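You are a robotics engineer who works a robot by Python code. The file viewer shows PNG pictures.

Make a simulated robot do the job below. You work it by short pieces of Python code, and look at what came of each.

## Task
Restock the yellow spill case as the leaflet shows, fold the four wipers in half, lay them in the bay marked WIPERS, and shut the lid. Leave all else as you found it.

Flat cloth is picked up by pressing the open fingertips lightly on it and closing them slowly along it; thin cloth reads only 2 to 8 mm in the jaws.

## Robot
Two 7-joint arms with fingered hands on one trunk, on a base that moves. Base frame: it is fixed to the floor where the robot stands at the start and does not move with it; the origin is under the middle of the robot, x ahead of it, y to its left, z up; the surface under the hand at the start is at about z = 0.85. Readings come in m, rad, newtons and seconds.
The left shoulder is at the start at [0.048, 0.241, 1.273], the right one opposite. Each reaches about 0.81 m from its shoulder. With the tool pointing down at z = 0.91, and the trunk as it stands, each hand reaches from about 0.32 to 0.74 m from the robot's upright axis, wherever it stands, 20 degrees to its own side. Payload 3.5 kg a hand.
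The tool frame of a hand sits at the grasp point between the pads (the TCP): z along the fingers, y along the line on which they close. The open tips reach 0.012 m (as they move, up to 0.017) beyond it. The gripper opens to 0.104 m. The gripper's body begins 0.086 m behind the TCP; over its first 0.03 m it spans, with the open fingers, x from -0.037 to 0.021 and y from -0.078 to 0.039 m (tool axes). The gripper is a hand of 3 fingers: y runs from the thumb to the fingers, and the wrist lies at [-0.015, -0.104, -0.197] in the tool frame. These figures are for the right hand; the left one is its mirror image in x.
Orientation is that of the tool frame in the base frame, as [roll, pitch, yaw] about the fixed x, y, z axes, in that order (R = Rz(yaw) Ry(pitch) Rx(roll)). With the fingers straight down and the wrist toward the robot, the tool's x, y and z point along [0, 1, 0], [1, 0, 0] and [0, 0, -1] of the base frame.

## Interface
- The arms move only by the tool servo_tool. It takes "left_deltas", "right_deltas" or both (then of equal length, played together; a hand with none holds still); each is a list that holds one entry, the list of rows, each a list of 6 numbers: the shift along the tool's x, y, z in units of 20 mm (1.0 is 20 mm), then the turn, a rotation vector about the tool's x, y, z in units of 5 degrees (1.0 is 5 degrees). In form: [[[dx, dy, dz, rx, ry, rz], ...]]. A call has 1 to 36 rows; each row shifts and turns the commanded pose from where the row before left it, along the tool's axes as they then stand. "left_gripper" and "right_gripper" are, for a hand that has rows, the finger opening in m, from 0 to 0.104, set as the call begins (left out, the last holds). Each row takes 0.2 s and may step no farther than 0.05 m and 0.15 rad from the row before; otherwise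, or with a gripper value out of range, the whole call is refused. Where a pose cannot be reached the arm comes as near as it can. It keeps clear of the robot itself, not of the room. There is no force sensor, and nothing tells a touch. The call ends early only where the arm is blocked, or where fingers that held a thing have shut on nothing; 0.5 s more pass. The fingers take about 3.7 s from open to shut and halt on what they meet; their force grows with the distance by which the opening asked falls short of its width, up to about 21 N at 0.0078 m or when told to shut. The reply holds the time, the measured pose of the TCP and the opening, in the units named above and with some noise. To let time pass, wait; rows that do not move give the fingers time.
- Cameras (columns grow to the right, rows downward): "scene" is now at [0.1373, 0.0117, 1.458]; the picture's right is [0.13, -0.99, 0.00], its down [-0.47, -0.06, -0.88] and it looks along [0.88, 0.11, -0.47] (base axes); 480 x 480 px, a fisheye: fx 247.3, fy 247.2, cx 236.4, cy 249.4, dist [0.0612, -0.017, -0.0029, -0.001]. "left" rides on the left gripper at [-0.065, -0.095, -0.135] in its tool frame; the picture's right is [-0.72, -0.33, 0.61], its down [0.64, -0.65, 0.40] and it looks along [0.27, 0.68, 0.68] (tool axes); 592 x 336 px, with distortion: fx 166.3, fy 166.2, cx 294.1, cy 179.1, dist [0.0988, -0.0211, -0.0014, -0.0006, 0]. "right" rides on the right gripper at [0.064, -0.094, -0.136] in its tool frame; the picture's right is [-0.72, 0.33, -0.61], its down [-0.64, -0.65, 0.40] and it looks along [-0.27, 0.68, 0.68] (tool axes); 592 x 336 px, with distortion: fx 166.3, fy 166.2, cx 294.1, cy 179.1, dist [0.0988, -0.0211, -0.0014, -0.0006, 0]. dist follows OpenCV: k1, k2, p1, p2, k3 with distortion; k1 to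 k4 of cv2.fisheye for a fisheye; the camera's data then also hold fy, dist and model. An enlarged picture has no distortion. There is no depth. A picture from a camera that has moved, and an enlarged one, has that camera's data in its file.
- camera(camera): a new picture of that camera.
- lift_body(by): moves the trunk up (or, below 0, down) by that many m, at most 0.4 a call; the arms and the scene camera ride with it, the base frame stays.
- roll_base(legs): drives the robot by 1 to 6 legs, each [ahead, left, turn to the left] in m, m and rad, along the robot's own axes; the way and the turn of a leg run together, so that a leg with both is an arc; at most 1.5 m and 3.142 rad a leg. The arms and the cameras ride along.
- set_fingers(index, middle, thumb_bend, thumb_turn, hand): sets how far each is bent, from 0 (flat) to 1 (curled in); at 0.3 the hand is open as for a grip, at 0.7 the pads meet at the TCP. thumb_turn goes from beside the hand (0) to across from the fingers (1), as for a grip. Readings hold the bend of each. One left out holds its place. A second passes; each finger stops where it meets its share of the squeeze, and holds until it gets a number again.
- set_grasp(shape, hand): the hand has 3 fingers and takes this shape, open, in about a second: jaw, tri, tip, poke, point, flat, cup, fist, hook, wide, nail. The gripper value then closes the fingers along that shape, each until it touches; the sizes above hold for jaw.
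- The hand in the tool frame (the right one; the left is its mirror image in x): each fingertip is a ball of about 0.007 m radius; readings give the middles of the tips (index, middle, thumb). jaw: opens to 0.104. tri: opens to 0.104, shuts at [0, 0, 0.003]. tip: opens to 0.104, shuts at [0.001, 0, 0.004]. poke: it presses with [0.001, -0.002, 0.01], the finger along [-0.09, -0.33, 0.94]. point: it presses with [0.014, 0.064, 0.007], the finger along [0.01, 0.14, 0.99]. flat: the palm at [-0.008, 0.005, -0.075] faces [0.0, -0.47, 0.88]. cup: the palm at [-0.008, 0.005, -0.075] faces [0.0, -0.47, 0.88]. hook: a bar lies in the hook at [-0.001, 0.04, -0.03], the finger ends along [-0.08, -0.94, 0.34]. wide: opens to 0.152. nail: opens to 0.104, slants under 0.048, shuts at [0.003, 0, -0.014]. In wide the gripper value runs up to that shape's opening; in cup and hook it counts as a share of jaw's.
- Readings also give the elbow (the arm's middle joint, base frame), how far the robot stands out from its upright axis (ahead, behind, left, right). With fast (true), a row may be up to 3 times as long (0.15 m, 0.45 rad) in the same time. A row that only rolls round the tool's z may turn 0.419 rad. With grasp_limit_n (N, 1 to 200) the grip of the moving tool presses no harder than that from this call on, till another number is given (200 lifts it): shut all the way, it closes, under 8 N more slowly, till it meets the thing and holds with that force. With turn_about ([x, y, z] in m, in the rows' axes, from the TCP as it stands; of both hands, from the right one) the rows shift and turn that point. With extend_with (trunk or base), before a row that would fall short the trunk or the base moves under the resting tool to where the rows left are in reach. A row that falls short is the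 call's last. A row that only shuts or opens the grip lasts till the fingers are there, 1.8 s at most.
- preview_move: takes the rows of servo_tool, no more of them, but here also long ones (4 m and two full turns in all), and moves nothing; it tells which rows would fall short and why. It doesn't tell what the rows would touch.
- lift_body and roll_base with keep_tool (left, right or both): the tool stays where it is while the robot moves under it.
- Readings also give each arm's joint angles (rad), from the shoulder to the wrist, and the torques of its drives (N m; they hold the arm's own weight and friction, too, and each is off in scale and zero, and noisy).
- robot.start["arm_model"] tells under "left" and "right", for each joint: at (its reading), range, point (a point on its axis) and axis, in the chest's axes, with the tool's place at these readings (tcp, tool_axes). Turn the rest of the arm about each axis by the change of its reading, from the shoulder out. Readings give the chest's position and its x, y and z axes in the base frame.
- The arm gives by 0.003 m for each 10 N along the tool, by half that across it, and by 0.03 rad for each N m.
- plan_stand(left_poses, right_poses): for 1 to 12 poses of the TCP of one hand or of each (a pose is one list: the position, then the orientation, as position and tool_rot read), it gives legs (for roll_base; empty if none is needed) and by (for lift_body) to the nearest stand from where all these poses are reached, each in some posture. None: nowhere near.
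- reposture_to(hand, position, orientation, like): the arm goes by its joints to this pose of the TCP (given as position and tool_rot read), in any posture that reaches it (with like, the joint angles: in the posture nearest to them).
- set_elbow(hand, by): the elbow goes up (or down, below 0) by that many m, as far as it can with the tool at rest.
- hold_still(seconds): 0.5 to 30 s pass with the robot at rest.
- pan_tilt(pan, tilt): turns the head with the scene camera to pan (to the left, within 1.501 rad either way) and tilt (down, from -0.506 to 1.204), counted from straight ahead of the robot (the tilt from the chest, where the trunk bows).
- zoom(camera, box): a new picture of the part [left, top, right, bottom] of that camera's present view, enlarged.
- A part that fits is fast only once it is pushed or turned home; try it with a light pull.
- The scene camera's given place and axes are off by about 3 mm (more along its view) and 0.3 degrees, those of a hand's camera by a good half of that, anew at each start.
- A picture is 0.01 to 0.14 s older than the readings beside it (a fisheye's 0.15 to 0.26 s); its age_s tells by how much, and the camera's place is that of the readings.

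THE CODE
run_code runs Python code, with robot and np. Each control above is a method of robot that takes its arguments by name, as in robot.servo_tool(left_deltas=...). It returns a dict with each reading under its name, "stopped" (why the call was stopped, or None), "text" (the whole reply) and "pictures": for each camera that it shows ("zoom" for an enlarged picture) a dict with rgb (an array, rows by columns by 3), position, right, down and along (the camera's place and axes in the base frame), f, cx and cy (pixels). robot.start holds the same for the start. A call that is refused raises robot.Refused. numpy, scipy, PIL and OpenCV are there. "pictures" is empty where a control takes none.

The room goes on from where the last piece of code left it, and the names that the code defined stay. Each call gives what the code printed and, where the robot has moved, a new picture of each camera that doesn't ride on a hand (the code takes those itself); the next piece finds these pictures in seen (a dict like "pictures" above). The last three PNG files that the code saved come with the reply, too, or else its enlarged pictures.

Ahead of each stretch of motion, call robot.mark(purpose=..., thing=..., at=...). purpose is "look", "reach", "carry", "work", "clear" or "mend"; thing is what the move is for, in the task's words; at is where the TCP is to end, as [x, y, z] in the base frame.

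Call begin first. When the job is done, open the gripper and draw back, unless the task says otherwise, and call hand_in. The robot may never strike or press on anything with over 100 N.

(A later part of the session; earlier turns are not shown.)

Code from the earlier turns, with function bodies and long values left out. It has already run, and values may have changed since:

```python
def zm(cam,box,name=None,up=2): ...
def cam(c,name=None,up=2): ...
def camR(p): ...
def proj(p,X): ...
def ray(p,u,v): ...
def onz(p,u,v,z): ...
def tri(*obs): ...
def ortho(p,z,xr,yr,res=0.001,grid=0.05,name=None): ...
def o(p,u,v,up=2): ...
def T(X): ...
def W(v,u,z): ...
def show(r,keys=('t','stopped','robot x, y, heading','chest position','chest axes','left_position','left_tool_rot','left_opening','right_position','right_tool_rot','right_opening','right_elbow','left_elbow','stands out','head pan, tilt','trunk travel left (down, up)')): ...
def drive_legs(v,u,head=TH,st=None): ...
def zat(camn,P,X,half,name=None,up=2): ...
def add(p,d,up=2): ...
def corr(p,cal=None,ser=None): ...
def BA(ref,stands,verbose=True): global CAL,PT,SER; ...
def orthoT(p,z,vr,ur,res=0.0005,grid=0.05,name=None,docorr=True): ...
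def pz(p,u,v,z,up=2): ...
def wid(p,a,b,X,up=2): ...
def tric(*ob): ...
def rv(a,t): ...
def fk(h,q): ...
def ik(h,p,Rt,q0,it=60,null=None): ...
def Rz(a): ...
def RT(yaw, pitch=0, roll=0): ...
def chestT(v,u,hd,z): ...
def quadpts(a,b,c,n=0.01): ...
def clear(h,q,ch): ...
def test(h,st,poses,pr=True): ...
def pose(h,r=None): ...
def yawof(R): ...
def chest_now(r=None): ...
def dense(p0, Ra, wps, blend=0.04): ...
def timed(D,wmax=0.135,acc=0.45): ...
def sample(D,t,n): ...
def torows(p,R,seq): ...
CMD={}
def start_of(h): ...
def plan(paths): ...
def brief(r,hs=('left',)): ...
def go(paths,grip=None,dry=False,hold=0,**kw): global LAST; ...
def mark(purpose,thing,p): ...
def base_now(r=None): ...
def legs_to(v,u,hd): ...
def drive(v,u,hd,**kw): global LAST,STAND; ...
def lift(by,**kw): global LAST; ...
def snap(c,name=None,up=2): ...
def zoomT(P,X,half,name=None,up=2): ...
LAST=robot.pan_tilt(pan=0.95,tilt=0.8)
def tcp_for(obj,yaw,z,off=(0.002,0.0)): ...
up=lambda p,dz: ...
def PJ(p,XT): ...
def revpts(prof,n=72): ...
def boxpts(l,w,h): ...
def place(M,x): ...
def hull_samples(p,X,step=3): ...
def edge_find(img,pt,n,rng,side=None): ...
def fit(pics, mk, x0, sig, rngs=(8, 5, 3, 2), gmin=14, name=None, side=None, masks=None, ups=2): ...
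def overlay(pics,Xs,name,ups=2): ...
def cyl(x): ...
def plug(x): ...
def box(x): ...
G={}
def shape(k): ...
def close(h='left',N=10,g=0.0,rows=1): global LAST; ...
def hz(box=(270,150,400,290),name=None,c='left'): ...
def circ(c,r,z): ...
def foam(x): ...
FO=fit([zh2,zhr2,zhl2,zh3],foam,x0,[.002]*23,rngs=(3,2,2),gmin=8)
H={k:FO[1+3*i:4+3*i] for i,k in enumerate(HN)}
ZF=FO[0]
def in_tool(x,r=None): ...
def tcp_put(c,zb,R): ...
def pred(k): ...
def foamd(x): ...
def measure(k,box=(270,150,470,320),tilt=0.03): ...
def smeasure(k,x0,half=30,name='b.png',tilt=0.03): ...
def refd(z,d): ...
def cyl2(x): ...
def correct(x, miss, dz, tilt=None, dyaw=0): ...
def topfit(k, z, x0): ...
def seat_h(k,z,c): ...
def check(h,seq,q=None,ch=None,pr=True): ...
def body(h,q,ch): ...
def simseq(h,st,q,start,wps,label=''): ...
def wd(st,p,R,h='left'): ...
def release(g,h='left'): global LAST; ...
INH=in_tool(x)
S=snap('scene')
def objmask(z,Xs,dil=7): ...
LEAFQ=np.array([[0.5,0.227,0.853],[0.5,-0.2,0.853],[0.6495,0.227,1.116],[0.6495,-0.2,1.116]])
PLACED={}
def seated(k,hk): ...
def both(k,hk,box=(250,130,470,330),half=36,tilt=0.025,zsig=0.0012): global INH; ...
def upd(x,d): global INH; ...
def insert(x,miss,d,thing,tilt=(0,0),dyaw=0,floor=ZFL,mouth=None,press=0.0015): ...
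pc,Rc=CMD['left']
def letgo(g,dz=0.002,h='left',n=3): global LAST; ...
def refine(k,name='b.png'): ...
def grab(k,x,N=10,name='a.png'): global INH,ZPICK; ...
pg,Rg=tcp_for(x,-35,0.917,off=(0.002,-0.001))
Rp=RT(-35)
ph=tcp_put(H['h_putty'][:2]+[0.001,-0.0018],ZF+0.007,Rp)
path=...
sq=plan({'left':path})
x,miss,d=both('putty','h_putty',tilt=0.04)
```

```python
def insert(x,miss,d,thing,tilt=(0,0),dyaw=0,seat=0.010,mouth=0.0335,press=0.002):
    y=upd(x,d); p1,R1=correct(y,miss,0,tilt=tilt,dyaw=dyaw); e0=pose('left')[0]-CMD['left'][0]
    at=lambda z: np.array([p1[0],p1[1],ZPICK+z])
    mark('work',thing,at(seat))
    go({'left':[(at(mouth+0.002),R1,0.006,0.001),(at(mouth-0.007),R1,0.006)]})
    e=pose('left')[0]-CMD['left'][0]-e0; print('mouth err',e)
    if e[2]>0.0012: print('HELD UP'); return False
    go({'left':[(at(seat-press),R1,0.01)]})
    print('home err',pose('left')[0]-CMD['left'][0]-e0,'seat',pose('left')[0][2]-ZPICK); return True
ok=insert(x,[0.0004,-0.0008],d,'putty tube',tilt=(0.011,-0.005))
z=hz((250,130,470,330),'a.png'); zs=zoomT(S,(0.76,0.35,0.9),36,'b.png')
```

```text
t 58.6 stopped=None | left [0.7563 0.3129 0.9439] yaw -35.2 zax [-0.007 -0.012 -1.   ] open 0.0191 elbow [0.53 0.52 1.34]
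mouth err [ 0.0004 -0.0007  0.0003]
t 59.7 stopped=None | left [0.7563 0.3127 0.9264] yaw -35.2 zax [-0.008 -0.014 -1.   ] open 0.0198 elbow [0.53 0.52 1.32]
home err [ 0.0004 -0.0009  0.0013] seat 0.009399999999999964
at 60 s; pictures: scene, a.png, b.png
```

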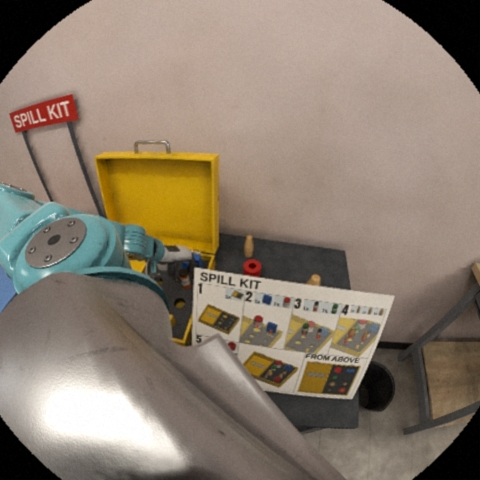

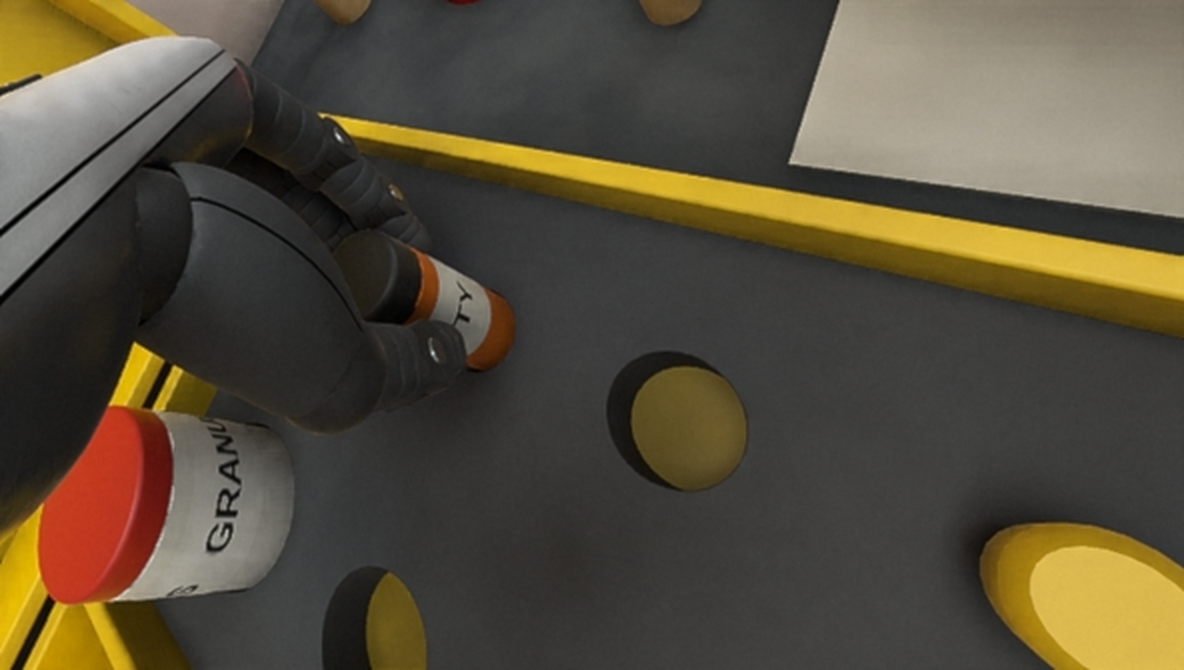

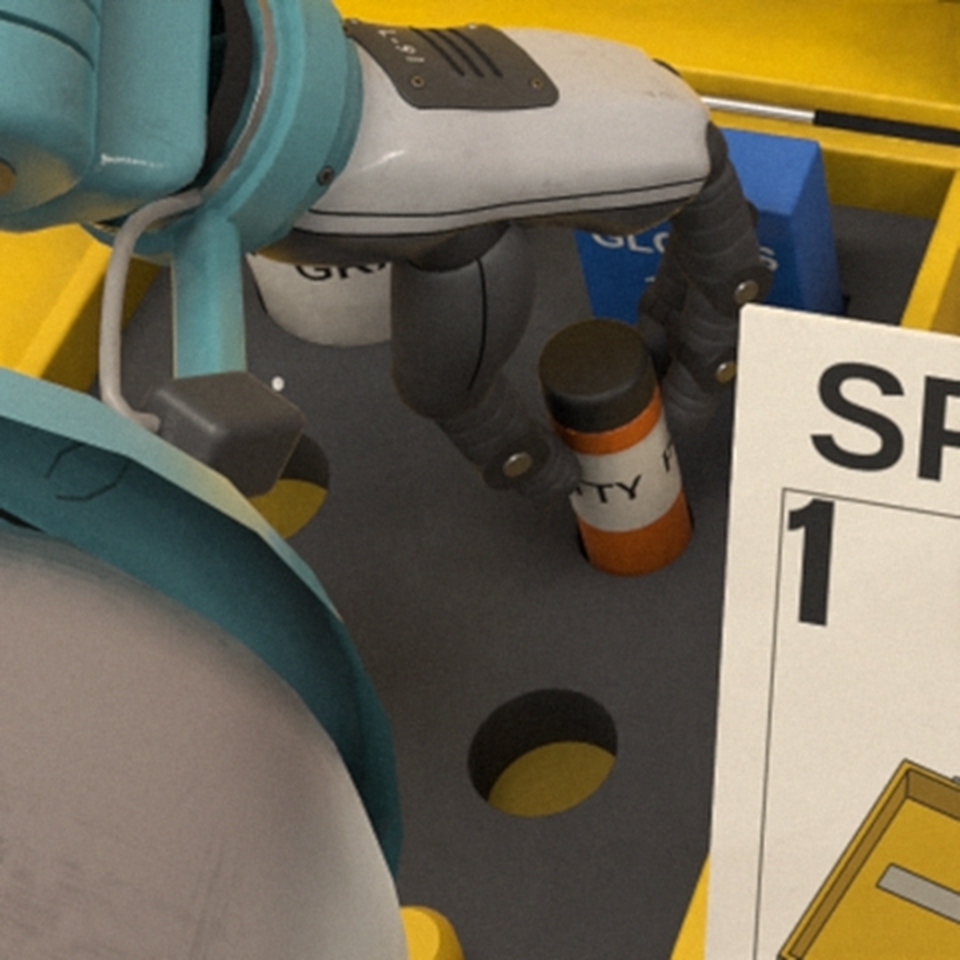

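```python
seated('putty','h_putty')
pc,Rc=CMD['left']
mark('clear','putty tube',up(pc,0.08))
letgo(0.04,0.002,n=3)
qn=np.array(LAST['left_joint angles'])
def pickplace(st,q,s0,src,ys,dst,yd,label):
    src=np.array(src);dst=np.array(dst); mid=np.array([max(0.78,min(src[0],0.82)),0.2,1.04]) if src[1]<0.3 else (src+dst)/2+[0,0,0.11]
    q,s0=simseq('left',st,q,s0,[(mid,RT((ys+yawof(s0[1]))/2),0.045,0.07),(up(src,0.1),RT(ys),0.045),(src,RT(ys),0.02)],label+' pick')
    q,s0=simseq('left',st,q,s0,[(up(src,0.12),RT(ys),0.03),(mid,RT((ys+yd)/2),0.045,0.07),(up(dst,0.11),RT(yd),0.045),(dst,RT(yd),0.02)],label+' put')
    return simseq('left',st,q,s0,[(up(dst,0.1),RT(yd),0.03)],'   up')
for st in [(0.24,0.13,-26,1.344),(0.24,0.10,-33,1.344)]:
    print(st); q=np.array([0.766, 0.878, -0.904, 1.524, 0.62, -1.018, 0.819]); s0=(np.array([0.8,0.25,1.03]),RT(-40))
    q,s0=pickplace(st,q,s0,(0.8176,-0.0686,0.895),-60,(0.679,0.417,0.905),-50,'big')
    q,s0=pickplace(st,q,s0,(0.9575,0.154,0.895),-15,(0.691,0.317,0.905),-45,'med')
    q,s0=pickplace(st,q,s0,(0.748,0.16,0.895),-95,(0.611,0.417,0.905),-45,'small')
    q,s0=pickplace(st,q,s0,(0.865,0.1275,0.885),-40,(0.622,0.317,0.917),-45,'tape')
```

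```text
t 60.7 stopped=None | left [0.7561 0.3128 0.9275] yaw -35.2 zax [-0.007 -0.012 -1.   ] open 0.0346 elbow [0.53 0.52 1.32]
(0.24, 0.13, -26, 1.344)
big pick left rows 13 ikerr 0.000 leaf -0.020(row 12) lid 0.072(row 0) elbow [0.61 0.24 1.17] q [ 0.98  0.16 -1.09  0.78  0.94 -0.7  -0.08]
big put left rows 22 ikerr 0.000 leaf -0.013(row 0) lid 0.090(row 11) elbow [0.49 0.61 1.33] q [ 1.36  1.69 -2.28  1.89  2.16 -0.03 -1.  ]
   up left rows 5 ikerr 0.000 leaf 0.158(row 4) lid 0.157(row 0) elbow [0.47 0.61 1.41] q [ 0.71  1.93 -1.48  2.13  1.99 -0.14 -0.7 ]
med pick left rows 15 ikerr 0.376 leaf 0.045(row 5) lid -0.038(row 9) elbow [0.67 0.38 1.41] q [-1.13  2.55  0.    1.2   2.84  0.23  0.18]
med put left rows 17 ikerr 0.358 leaf 0.037(row 8) lid -0.036(row 0) elbow [0.63 0.49 1.38] q [-1.13  2.12 -0.01  2.04  2.43  0.56 -0.69]
   up left rows 5 ikerr 0.000 leaf 0.069(row 4) lid 0.142(row 0) elbow [0.6  0.5  1.46] q [-0.6   2.22 -0.4   2.28  2.48  0.45 -0.67]
small pick left rows 13 ikerr 0.296 leaf 0.047(row 6) lid 0.098(row 12) elbow [0.66 0.43 1.4 ] q [-1.13  2.31  0.61  1.63  2.84 -0.24 -1.67]
small put left rows 19 ikerr 0.264 leaf 0.045(row 3) lid 0.099(row 0) elbow [0.49 0.61 1.35] q [ 0.81  1.74 -1.97  2.09  2.12  0.28 -0.95]
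   up left rows 5 ikerr 0.000 leaf 0.147(row 4) lid 0.222(row 0) elbow [0.44 0.61 1.44] q [ 0.64  2.06 -1.63  2.34  2.42  0.12 -1.17]
tape pick left rows 15 ikerr 0.299 leaf 0.046(row 6) lid 0.029(row 10) elbow [0.67 0.37 1.41] q [-1.13  2.55  0.33  1.43  2.84  0.27 -0.46]
tape put left rows 17 ikerr 0.270 leaf 0.034(row 9) lid 0.028(row 2) elbow [0.61 0.53 1.36] q [-1.13  1.98 -0.09  2.26  2.51  0.7  -0.97]
   up left rows 5 ikerr 0.024 leaf 0.052(row 3) lid 0.212(row 0) elbow [0.59 0.51 1.47] q [-0.51  2.21 -0.59  2.49  2.51  0.63 -0.82]
(0.24, 0.1, -33, 1.344)
big pick left rows 13 ikerr 0.000 leaf -0.022(row 12) lid 0.072(row 0) elbow [0.64 0.26 1.15] q [ 0.82  0.47 -0.99  1.16  0.82 -0.77  0.09]
big put left rows 22 ikerr 0.000 leaf -0.016(row 0) lid 0.090(row 11) elbow [0.46 0.58 1.32] q [ 1.65  2.02 -2.49  1.84  2.3  -0.22 -1.31]
   up left rows 5 ikerr 0.000 leaf 0.158(row 4) lid 0.157(row 0) elbow [0.43 0.58 1.39] q [ 1.2   2.16 -1.94  2.07  2.23 -0.31 -1.09]
med pick left rows 15 ikerr 0.270 leaf 0.046(row 5) lid -0.026(row 9) elbow [0.7  0.29 1.41] q [-1.13  2.55  0.    1.24  2.84  0.23  0.13]
med put left rows 17 ikerr 0.242 leaf 0.037(row 8) lid -0.033(row 3) elbow [0.61 0.5  1.36] q [-0.69  1.78 -0.5   2.05  2.28  0.45 -0.78]
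   up left rows 5 ikerr 0.000 leaf 0.069(row 4) lid 0.142(row 0) elbow [0.61 0.46 1.48] q [-0.35  2.17 -0.85  2.29  2.11  0.51 -0.41]
small pick left rows 13 ikerr 0.250 leaf 0.031(row 7) lid 0.093(row 12) elbow [0.67 0.42 1.38] q [-1.13  2.06  0.54  1.7   2.84 -0.25 -1.79]
small put left rows 19 ikerr 0.210 leaf 0.031(row 2) lid 0.095(row 0) elbow [0.41 0.58 1.33] q [ 1.53  2.16 -2.53  2.02  2.58 -0.05 -1.65]
   up left rows 5 ikerr 0.000 leaf 0.147(row 4) lid 0.222(row 0) elbow [0.4  0.57 1.43] q [ 1.06  2.3  -2.04  2.26  2.65 -0.11 -1.55]
tape pick left rows 15 ikerr 0.218 leaf 0.046(row 6) lid 0.064(row 14) elbow [0.7  0.29 1.41] q [-1.13  2.55  0.12  1.52  2.56  0.38 -0.11]
tape put left rows 17 ikerr 0.185 leaf 0.034(row 9) lid 0.066(row 0) elbow [0.6  0.51 1.37] q [-0.53  1.79 -0.82  2.25  2.27  0.65 -0.88]
   up left rows 5 ikerr 0.014 leaf 0.051(row 3) lid 0.212(row 0) elbow [0.61 0.45 1.48] q [-0.35  2.21 -1.04  2.49  2.12  0.73 -0.56]
at 61 s; pictures: scene
```

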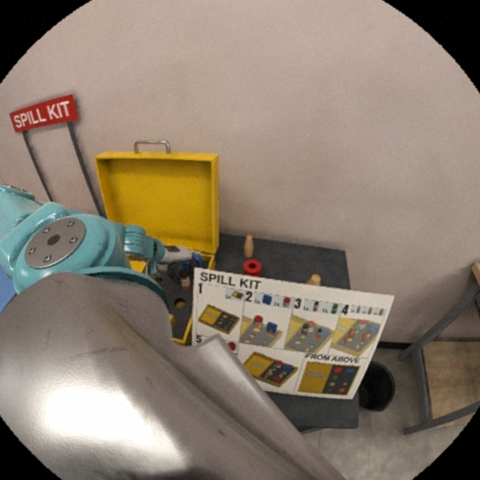

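```python
def check(h,seq,q=None,ch=None,pr=True):
    ch=ch or chest_now(); q=np.array(LAST[h+'_joint angles']) if q is None else q; o_=[]
    for p,R in seq:
        q,e=ik(h,ch[1].T@(p-ch[0]),ch[1].T@R,q,it=25); a,b,el=clear(h,q,ch); o_.append((e,a,b,q[5]*(1 if h=='left' else -1)))
    o_=np.array(o_)
    if pr: print(h,'n',len(seq),'ik %.3f leaf %.3f(%d) lid %.3f(%d) j6max %.2f'%(o_[:,0].max(),o_[:,1].min(),o_[:,1].argmin(),o_[:,2].min(),o_[:,2].argmin(),o_[:,3].max()),'elb',el.round(2),'q',q.round(2))
    return q
def ride(s0,a,b):
    Q=Rz(np.radians(b[2]-a[2])); p=Q@(s0[0]-[a[0],a[1],0])+[b[0],b[1],0]; print('   ride to',p.round(3),round(yawof(Q@s0[1]))); return p,Q@s0[1]
A=(0.24,0.085,-43.4,1.344); C=(0.23,0.14,-10,1.344)
q,s0=simseq('left',A,qn,CMD['left'],[(up(pc,0.085),RT(-35),0.035)],'up')
s0=ride(s0,A,C)
gp=np.array([0.506,0.595,0.92]); hg=np.array([0.7496,0.4173,0.93])
q,s0=simseq('left',C,q,s0,[(up(gp,0.07),RT(0),0.04),(gp,RT(0),0.02)],'green pick')
q,s0=simseq('left',C,q,s0,[(up(gp,0.085),RT(0),0.03),(up(hg,0.08),RT(-55),0.04),(hg,RT(-55),0.02)],'green put')
sp_=np.array([0.748,0.16,0.895]); hs=np.array([0.611,0.417,0.905])
q,s0=simseq('left',C,q,s0,[(up(hg,0.075),RT(-55),0.03),(up(sp_,0.11),RT(-95),0.04),(sp_,RT(-95),0.02)],'small pick')
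for yd in (-45,-20):
    q2,s2=simseq('left',C,q,s0,[(up(sp_,0.125),RT(-95),0.03),(np.array([0.70,0.35,1.02]),RT(-60),0.04),(up(hs,0.08),RT(yd),0.04),(hs,RT(yd),0.02)],'small put')
```

```text
up left n 4 ik 0.000 leaf 0.067(0) lid 0.077(0) j6max -0.25 elb [0.52 0.52 1.39] q [ 1.19  2.15 -1.91  2.18  0.8  -0.26  0.7 ]
   ride to [0.535 0.615 1.01 ] -2
green pick left n 6 ik 0.000 leaf 0.331(5) lid 0.310(0) j6max -0.30 elb [0.2  0.65 1.3 ] q [ 1.72  2.2  -2.51  2.09  0.41 -0.32  0.81]
green put left n 15 ik 0.000 leaf 0.188(10) lid 0.092(14) j6max -0.32 elb [0.47 0.61 1.25] q [ 0.92  1.15 -1.34  1.47  1.81 -0.59 -0.78]
small pick left n 15 ik 0.000 leaf 0.030(10) lid 0.095(0) j6max -0.61 elb [0.57 0.42 1.19] q [ 1.04  0.42 -1.36  0.99  1.77 -0.92 -1.2 ]
small put left n 17 ik 0.000 leaf 0.030(2) lid 0.101(0) j6max -0.26 elb [0.41 0.65 1.29] q [ 0.77  1.43 -1.57  1.99  0.67 -0.26  0.47]
small put left n 19 ik 0.000 leaf 0.030(2) lid 0.101(0) j6max -0.59 elb [0.41 0.65 1.28] q [ 0.7   1.41 -1.56  2.13  0.05 -0.61  1.39]
at 61 s; pictures: none, as the robot has not moved
```

```python
go({'left':[(up(pc,0.085),RT(-35),0.035)]})
mark('reach','green bags tube',gp)
drive(0.23,0.14,-10)
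LAST=robot.pan_tilt(pan=0.7,tilt=0.85)
x=refine('green')
```

```text
t 62.0 stopped=None | left [0.7563 0.3127 1.0111] yaw -35.2 zax [ 0.    -0.003 -1.   ] open 0.0385 elbow [0.52 0.52 1.39]
base (array([0.2303, 0.1405]), np.float64(-9.42877881718977))
t 64.4 stopped=None | left [0.5309 0.6184 1.0107] yaw -1.2 zax [-0.    -0.002 -1.   ] open 0.0385 elbow [0.22 0.66 1.39] | right [ 0.6435 -0.137   1.2547] yaw -9.2 zax [ 0.001 -0.002 -1.   ] open 0.1037 elbow [ 0.4  -0.35  1.34]
fit [0.5065 0.5948 0.851  0.     0.     0.     0.0186 0.0893] n 83 inl 65 sd [0.0002 0.0002]
at 66 s; pictures: scene, b.png
```

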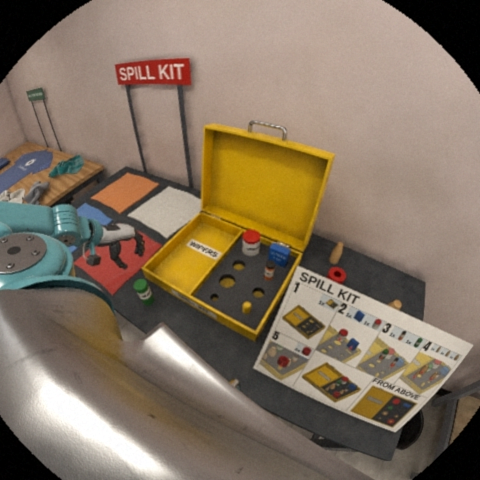

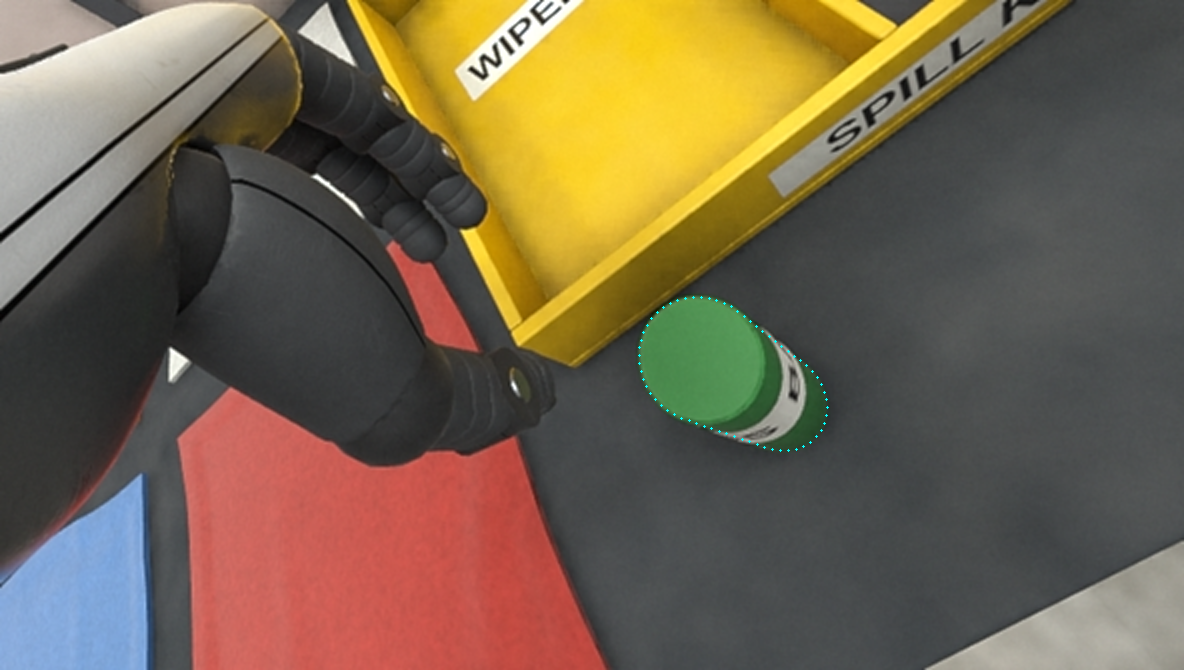

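```python
pg,Rg=tcp_for(x,0,0.923,off=(0.003,-0.001))
go({'left':[(up(pg,0.055),Rg,0.025,0.02),(pg,Rg,0.016)]},grip={'left':0.058})
x=grab('green',x,name='b.png')
Rp=RT(-55); ph=tcp_put(H['h_green'][:2]+[0.0015,-0.001],ZF+0.007,Rp)
path=[(up(pg,0.095),Rg,0.03,0.03),(up(ph,0.065),Rp,0.042,0.03),(ph,Rp,0.018)]
sq=plan({'left':path}); check('left',sq['left'])
assert 0.025<LAST['left_opening']<0.04
mark('carry','green bags tube',tcp_put(H['h_green'],0.861,Rp))
go({'left':path}); print(LAST['left_joint angles'],'err',pose('left')[0]-CMD['left'][0])
x,miss,d=both('green','h_green',tilt=0.04)
```

```text
t 67.4 stopped=None | left [0.5077 0.5915 0.9231] yaw -0.1 zax [ 0.    -0.002 -1.   ] open 0.0558 elbow [0.19 0.65 1.3 ]
t 69.1 stopped=None | left [0.5074 0.5916 0.9232] yaw -0.1 zax [ 0.    -0.002 -1.   ] open 0.0317 elbow [0.19 0.65 1.3 ]
[[-0.0068, 0.0223, 0.0034], [0.0108, 0.0222, 0.0041], [0.0003, -0.0251, 0.0031]] [0.58, 0.59, 0.57, 1.0]
fit [0.5062 0.5949 0.851  0.0049 0.0006 0.     0.0186 0.0893] n 95 inl 63 sd [0.0003 0.0002 0.0041 0.0047]
in hand [ 0.0034 -0.0013  0.0722]
left n 15 ik 0.000 leaf 0.182(10) lid 0.100(14) j6max -0.36 elb [0.47 0.62 1.27] q [ 1.    1.18 -1.36  1.54  1.76 -0.64 -0.68]
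t 72.5 stopped=None | left [0.7491 0.4134 0.962 ] yaw -54.8 zax [ 0.001 -0.001 -1.   ] open 0.0310 elbow [0.47 0.62 1.27]
[1.049, 1.18, -1.433, 1.536, 1.791, -0.618, -0.689] err [ 0.      0.0001 -0.001 ]
fit [ 0.0019 -0.0014  0.0004  0.0002] n 202 inl 189 sd [0.0001 0.0002 0.0003 0.0016]
fit [-0.0001 -0.0014 -0.     -0.0014] n 241 inl 239 sd [0.0003 0.0002 0.0005 0.0012]
fit [ 0.745   0.4188  0.8899  0.0132  0.045  -0.954   0.0186  0.0893] n 81 inl 54 sd [0.0005 0.0004 0.001  0.0083 0.0126]
fit [ 0.7454  0.4168  0.8902 -0.0166  0.0571 -0.954   0.0186  0.0893] n 194 inl 74 sd [0.0005 0.0003 0.0004 0.0054 0.0085]
hand only: miss [-0.0046  0.0015] h 0.0061 | joint: miss [-0.0042 -0.0005] h 0.0064 tilt [-0.0166  0.0571] yaw -54.66
at 73 s; pictures: scene, b.png, a.png
```

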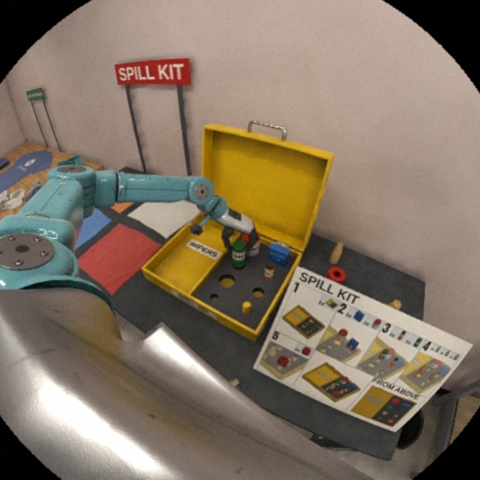

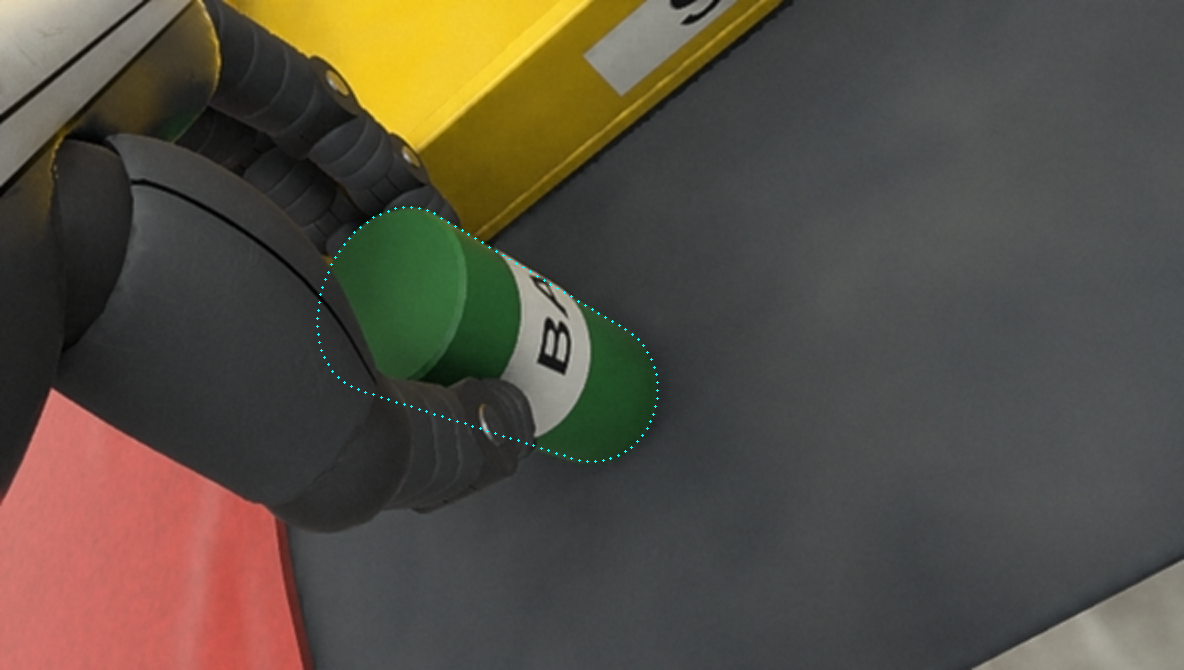

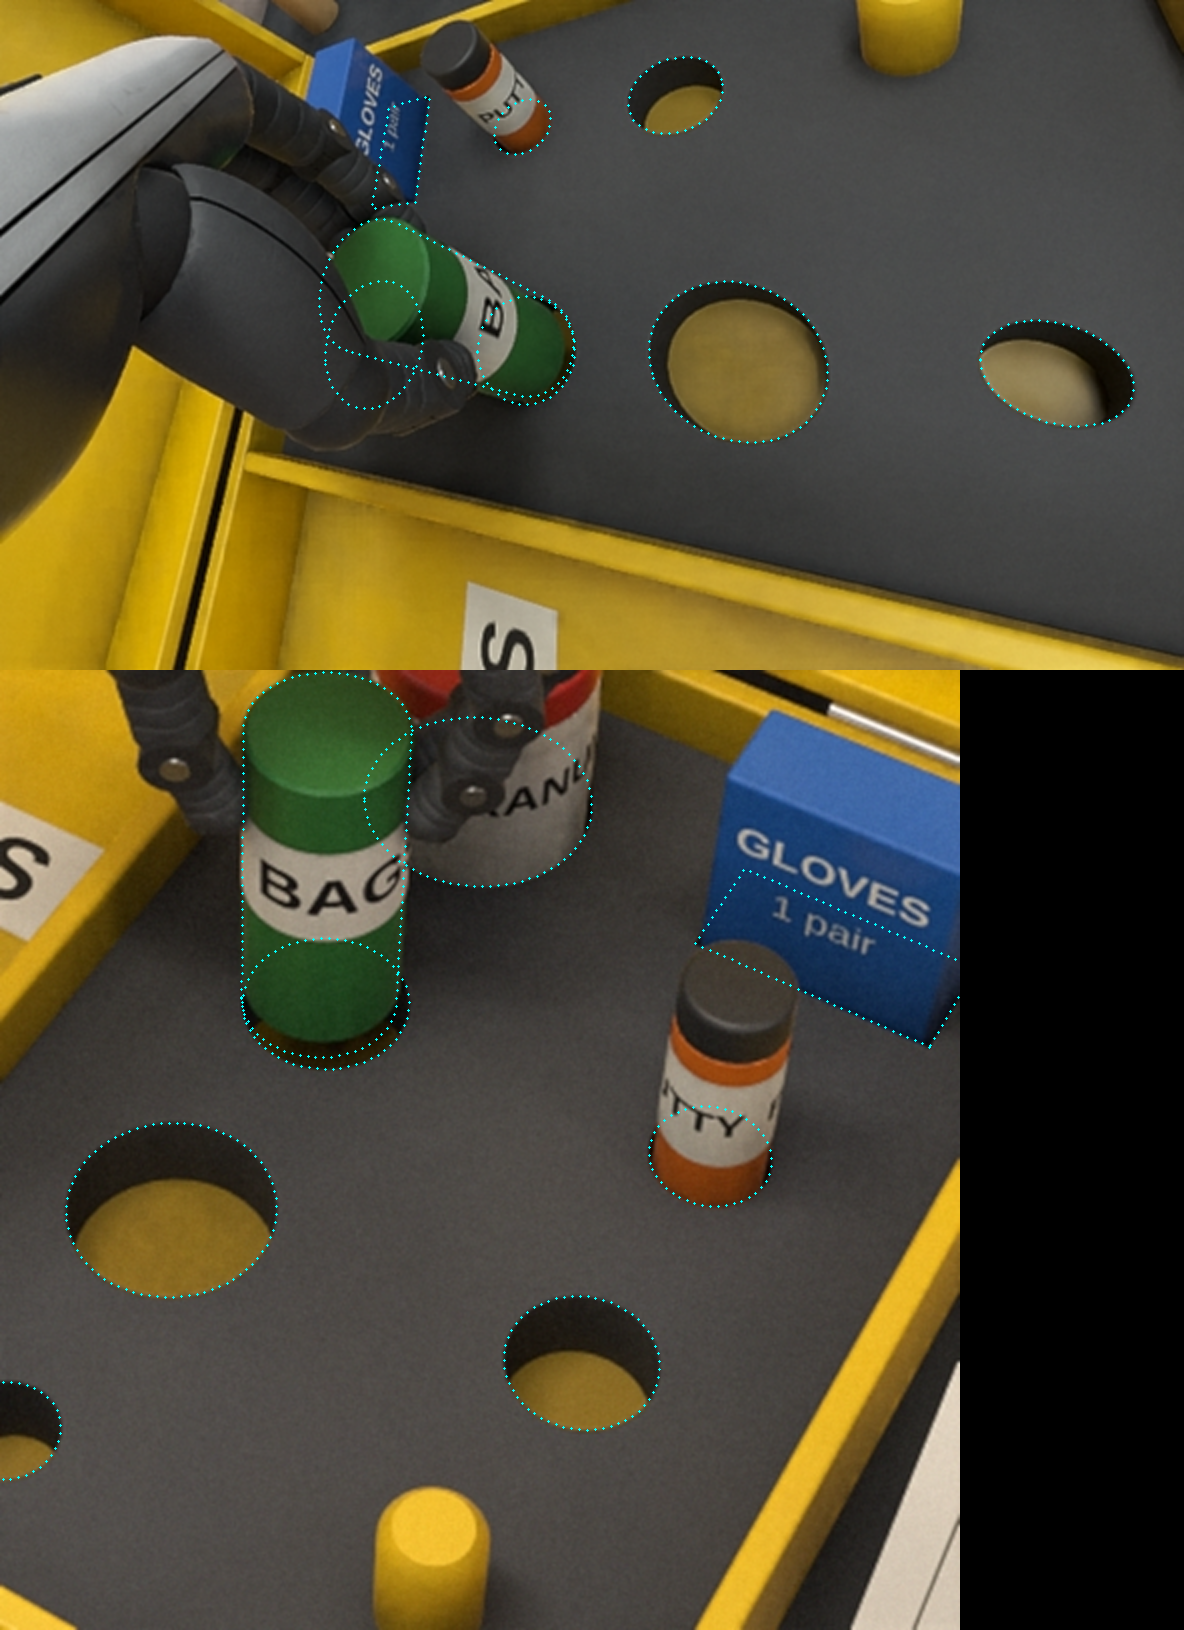

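```python
def keyimg(z,k):
    a=z['rgb'].astype(float); R,G_,B=a[...,0],a[...,1],a[...,2]
    if k=='green': s=np.maximum(np.clip((G_-np.maximum(R,B))/(G_+15)*4,0,1),np.clip((a.min(2)-95)/40,0,1))
    elif k=='tape': s=np.clip((R-G_)/(R+15)*2.2,0,1)
    else: s=np.clip((R-B)/(R+15)*3.5,0,1)*np.clip((R-45)/40,0,1)
    q=dict(z); q['rgb']=np.repeat((s*200)[...,None],3,2).astype(np.uint8); return q
inside=lambda a,b:(a[:,0]>b[:,0])
def both(k,hk,box=(250,130,470,330),half=36,tilt=0.025,zsig=0.0012,key=True,tgt=None):
    x0=pred(k); z=hz(box); S=snap('scene'); zs=zoomT(S,(x0[0]-0.01,0.367,0.91),half)
    oc=[shape(k)(x0)[0]]+list(PLACED.values()); ds=[]
    for p,extra in ((z,[]),(zs,[LEAFQ])):
        try: ds.append(fit([p],foamd,[0,0,0,0],[.002,.002,.0007,.003],rngs=(8,5,3,2),gmin=8,masks=[objmask(p,oc+extra,11)]))
        except Exception as e: print('no foam',e); ds.append(np.zeros(4))
    a,b=refd(z,ds[0]),refd(zs,ds[1]); ak,bk=(keyimg(a,k),keyimg(b,k)) if key else (a,b); kw=dict(side=inside,gmin=40) if key else {}
    c=np.array([0.73,0.367,ZF]); x0[:3]=Rz(-ds[0][3])@(x0[:3]-c-ds[0][:3])+c
    s=[.003,.003,zsig,tilt,tilt,0]+[0]*(len(x0)-6); tgt=H[hk][:2] if tgt is None else tgt
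    xa=fit([ak],shape(k),x0,s,rngs=(10,6,3,2),**kw)
    try: x=fit([ak,bk],shape(k),x0,s,rngs=(10,6,4,3,2),masks=[None,objmask(b,[LEAFQ],5)],**kw)
    except Exception as e: x=xa
    overlay([a,b],shape(k)(x)+foam(FO),'a.png')
    print('pred miss',x0[:2]-tgt,'hand only: miss',xa[:2]-tgt,'h',round(xa[2]-ZF,4),xa[3:5],'| joint: miss',x[:2]-tgt,'h',round(x[2]-ZF,4),'tilt',x[3:5])
    return x,x[:2]-tgt,ds[0]
x,miss,d=both('green','h_green',tilt=0.04)
```

```text
fit [ 0.0019 -0.0014  0.0004  0.0002] n 203 inl 188 sd [0.0001 0.0002 0.0003 0.0016]
fit [-0.0006 -0.0019  0.0004 -0.0014] n 237 inl 233 sd [0.0003 0.0002 0.0005 0.0012]
fit [ 0.7491  0.418   0.8896  0.0156  0.0001 -0.954   0.0186  0.0893] n 76 inl 58 sd [0.0006 0.0003 0.0011 0.0082 0.0121]
fit [ 0.7489  0.4185  0.891   0.0171 -0.0021 -0.954   0.0186  0.0893] n 226 inl 125 sd [0.0003 0.0002 0.0003 0.0035 0.005 ]
pred miss [-0.0003  0.0003] hand only: miss [-0.0005  0.0007] h 0.0058 [0.0156 0.0001] | joint: miss [-0.0007  0.0012] h 0.0072 tilt [ 0.0171 -0.0021]
at 73 s; pictures: a.png
```

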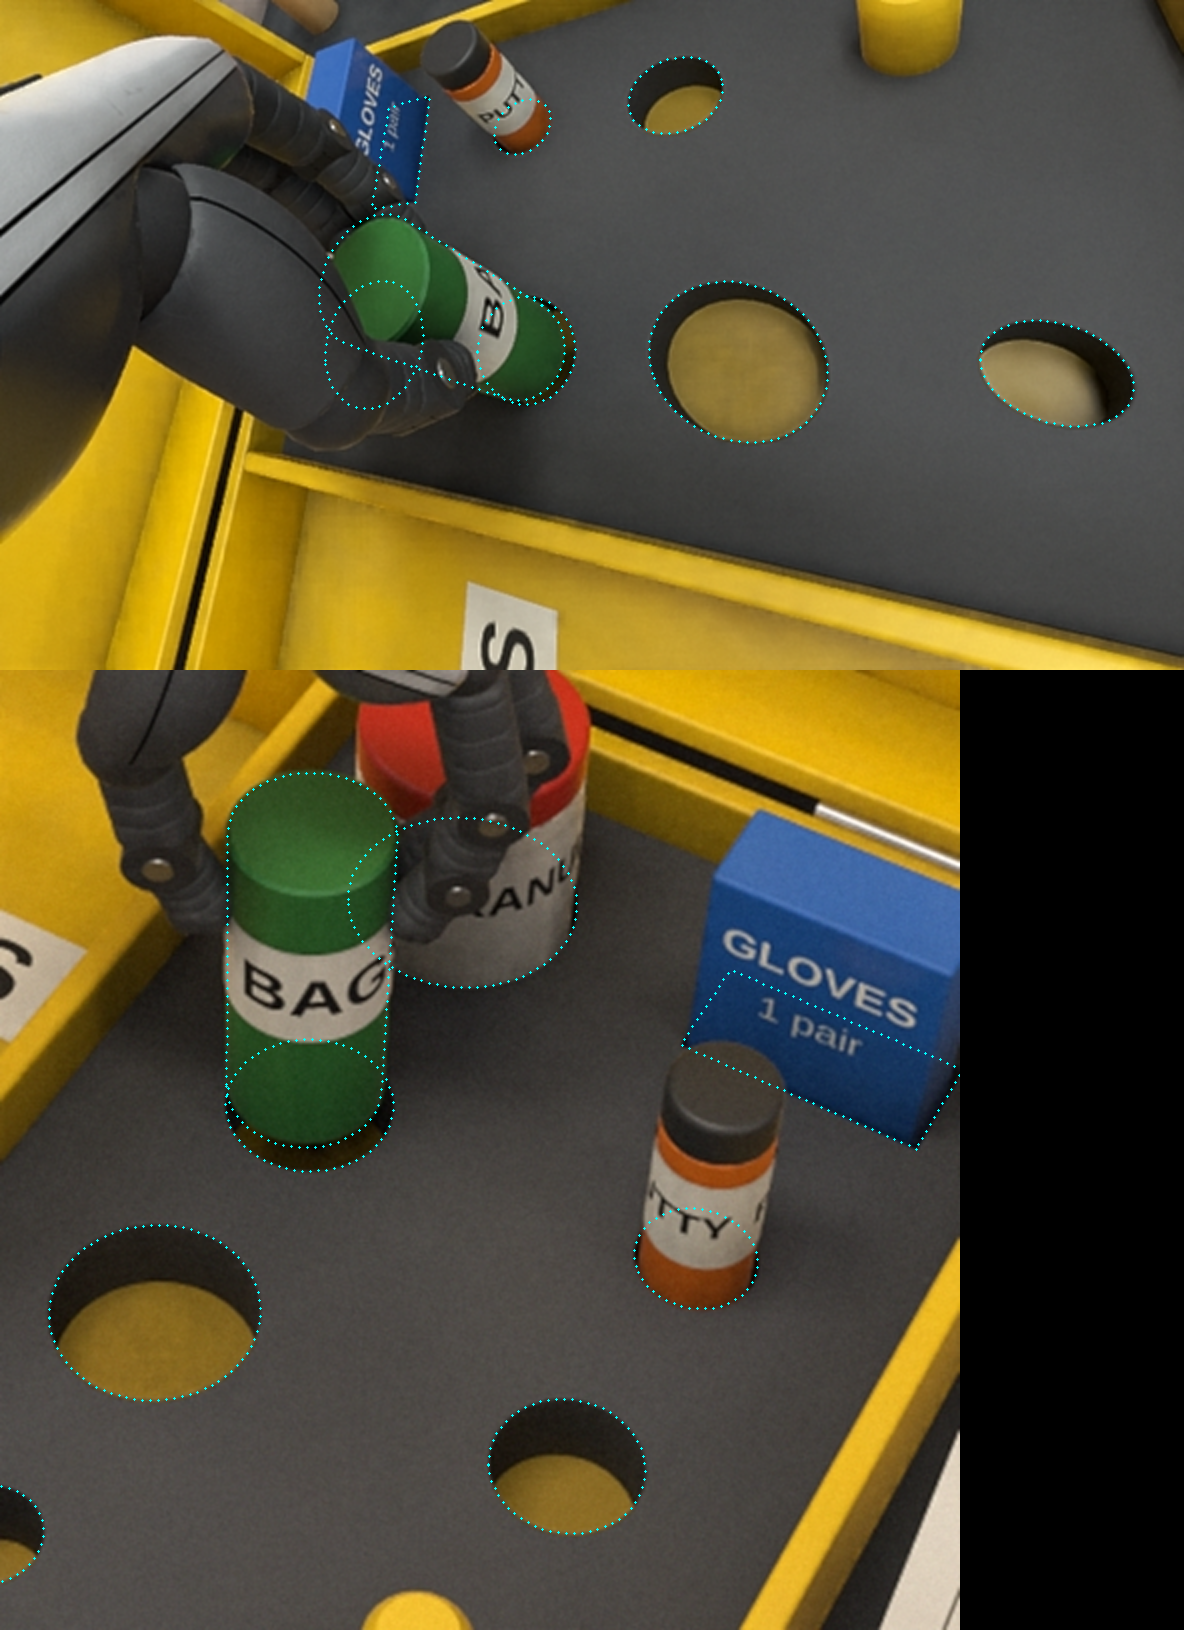

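```python
ok=insert(x,[-0.0006,0.0011],d,'green bags tube',tilt=(0.016,0))
assert ok
seated('green','h_green'); pc,Rc=CMD['left']
mark('clear','green bags tube',up(pc,0.07))
letgo(0.05,0.002,n=3)
zs=zoomT(snap('scene'),(0.75,0.37,0.91),40,'b.png')
pg,Rg=tcp_for(G['small'],-95,0.899,off=(0.003,-0.001))
path=[(up(pc,0.075),RT(-55),0.035,0.03),(up(pg,0.115),Rg,0.042,0.04),(up(pg,0.055),Rg,0.03)]
sq=go({'left':path+[(pg,Rg,0.018)]},dry=True)
```

```text
t 73.6 stopped=None | left [0.7498 0.414  0.9492] yaw -54.8 zax [-0.003 -0.013 -1.   ] open 0.0310 elbow [0.47 0.61 1.26]
mouth err [0.0001 0.0005 0.0005]
t 74.6 stopped=None | left [0.7502 0.414  0.9328] yaw -54.8 zax [-0.001 -0.014 -1.   ] open 0.0313 elbow [0.47 0.61 1.25]
home err [0.0006 0.0005 0.0026] seat 0.009599999999999942
t 75.7 stopped=None | left [0.7498 0.4138 0.9329] yaw -54.8 zax [-0.002 -0.012 -1.   ] open 0.0468 elbow [0.47 0.61 1.25]
left n 14 ik 0.000 leaf 0.027(9) lid 0.096(0) j6max -0.60 elb [0.56 0.42 1.2 ] q [ 1.07  0.41 -1.42  0.99  1.82 -0.9  -1.2 ]
every row is in reach
left fingertips at the last pose, as now bent (base frame): [[0.723, -0.192, 0.895], [0.738, -0.2, 0.895], [0.76, -0.139, 0.896]]
at 76 s; pictures: scene, b.png
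```

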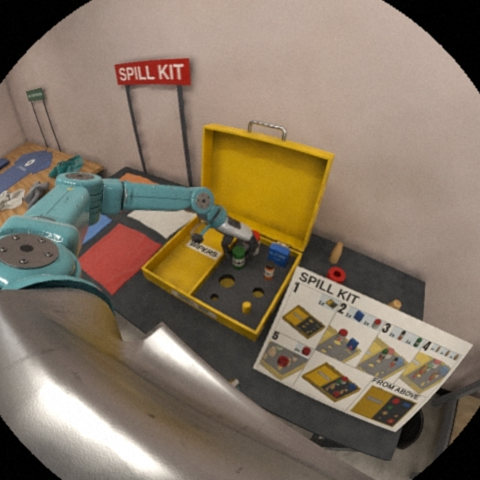

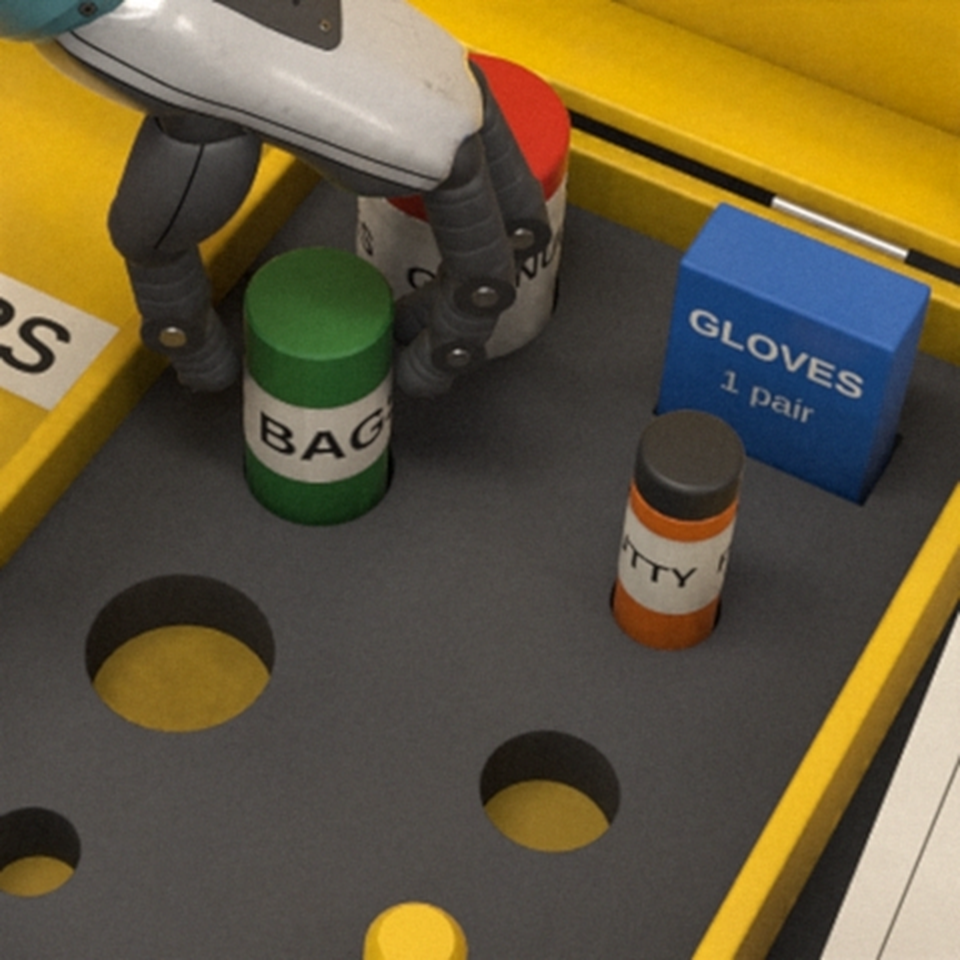

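```python
pg,Rg=tcp_for(G['small'],-104,0.899,off=(0.003,-0.001))
path=[(up(pc,0.075),RT(-55),0.035,0.03),(up(pg,0.115),Rg,0.042,0.04),(up(pg,0.055),Rg,0.03)]
sq=plan({'left':path+[(pg,Rg,0.018)]}); check('left',sq['left'])
mark('reach','small wooden plug',pg)
go({'left':path})
x=refine('small'); pg,Rg=tcp_for(x,-104,0.899,off=(0.003,-0.001))
print(clear('left',np.array(LAST['left_joint angles']),chest_now()))
go({'left':[(pg,Rg,0.018)]},grip={'left':0.04})
x=grab('small',x,N=9)
```

```text
left n 14 ik 0.000 leaf 0.045(9) lid 0.091(13) j6max -0.60 elb [0.57 0.4  1.2 ] q [ 1.08  0.34 -1.4   0.85  1.88 -1.03 -1.42]
t 78.4 stopped=None | left [0.7451 0.1595 0.9531] yaw -104.0 zax [ 0.002  0.001 -1.   ] open 0.0486 elbow [0.58 0.43 1.23]
fit [0.7502 0.1563 0.851  0.     0.     0.     0.011  0.0726 0.0061 0.045 ] n 63 inl 58 sd [0.0002 0.0004]
(np.float64(0.04599409918139295), np.float64(0.104266659258012), array([0.5778, 0.4301, 1.2248]))
t 79.8 stopped=None | left [0.7474 0.1561 0.8987] yaw -103.9 zax [ 0.     0.002 -1.   ] open 0.0407 elbow [0.57 0.4  1.2 ]
t 82.1 stopped=None | left [0.7473 0.1562 0.8988] yaw -103.9 zax [ 0.002  0.001 -1.   ] open 0.0162 elbow [0.57 0.4  1.2 ]
[[-0.007, 0.0125, 0.0041], [0.0114, 0.011, 0.0031], [0.0001, -0.0179, 0.0031]] [0.66, 0.68, 0.62, 1.0]
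fit [0.7503 0.156  0.851  0.0055 0.0018 0.     0.011  0.0726 0.0061 0.045 ] n 88 inl 70 sd [0.0002 0.0002 0.0059 0.0046]
in hand [ 0.0029 -0.0005  0.0478]
at 82 s; pictures: scene, b.png, a.png
```

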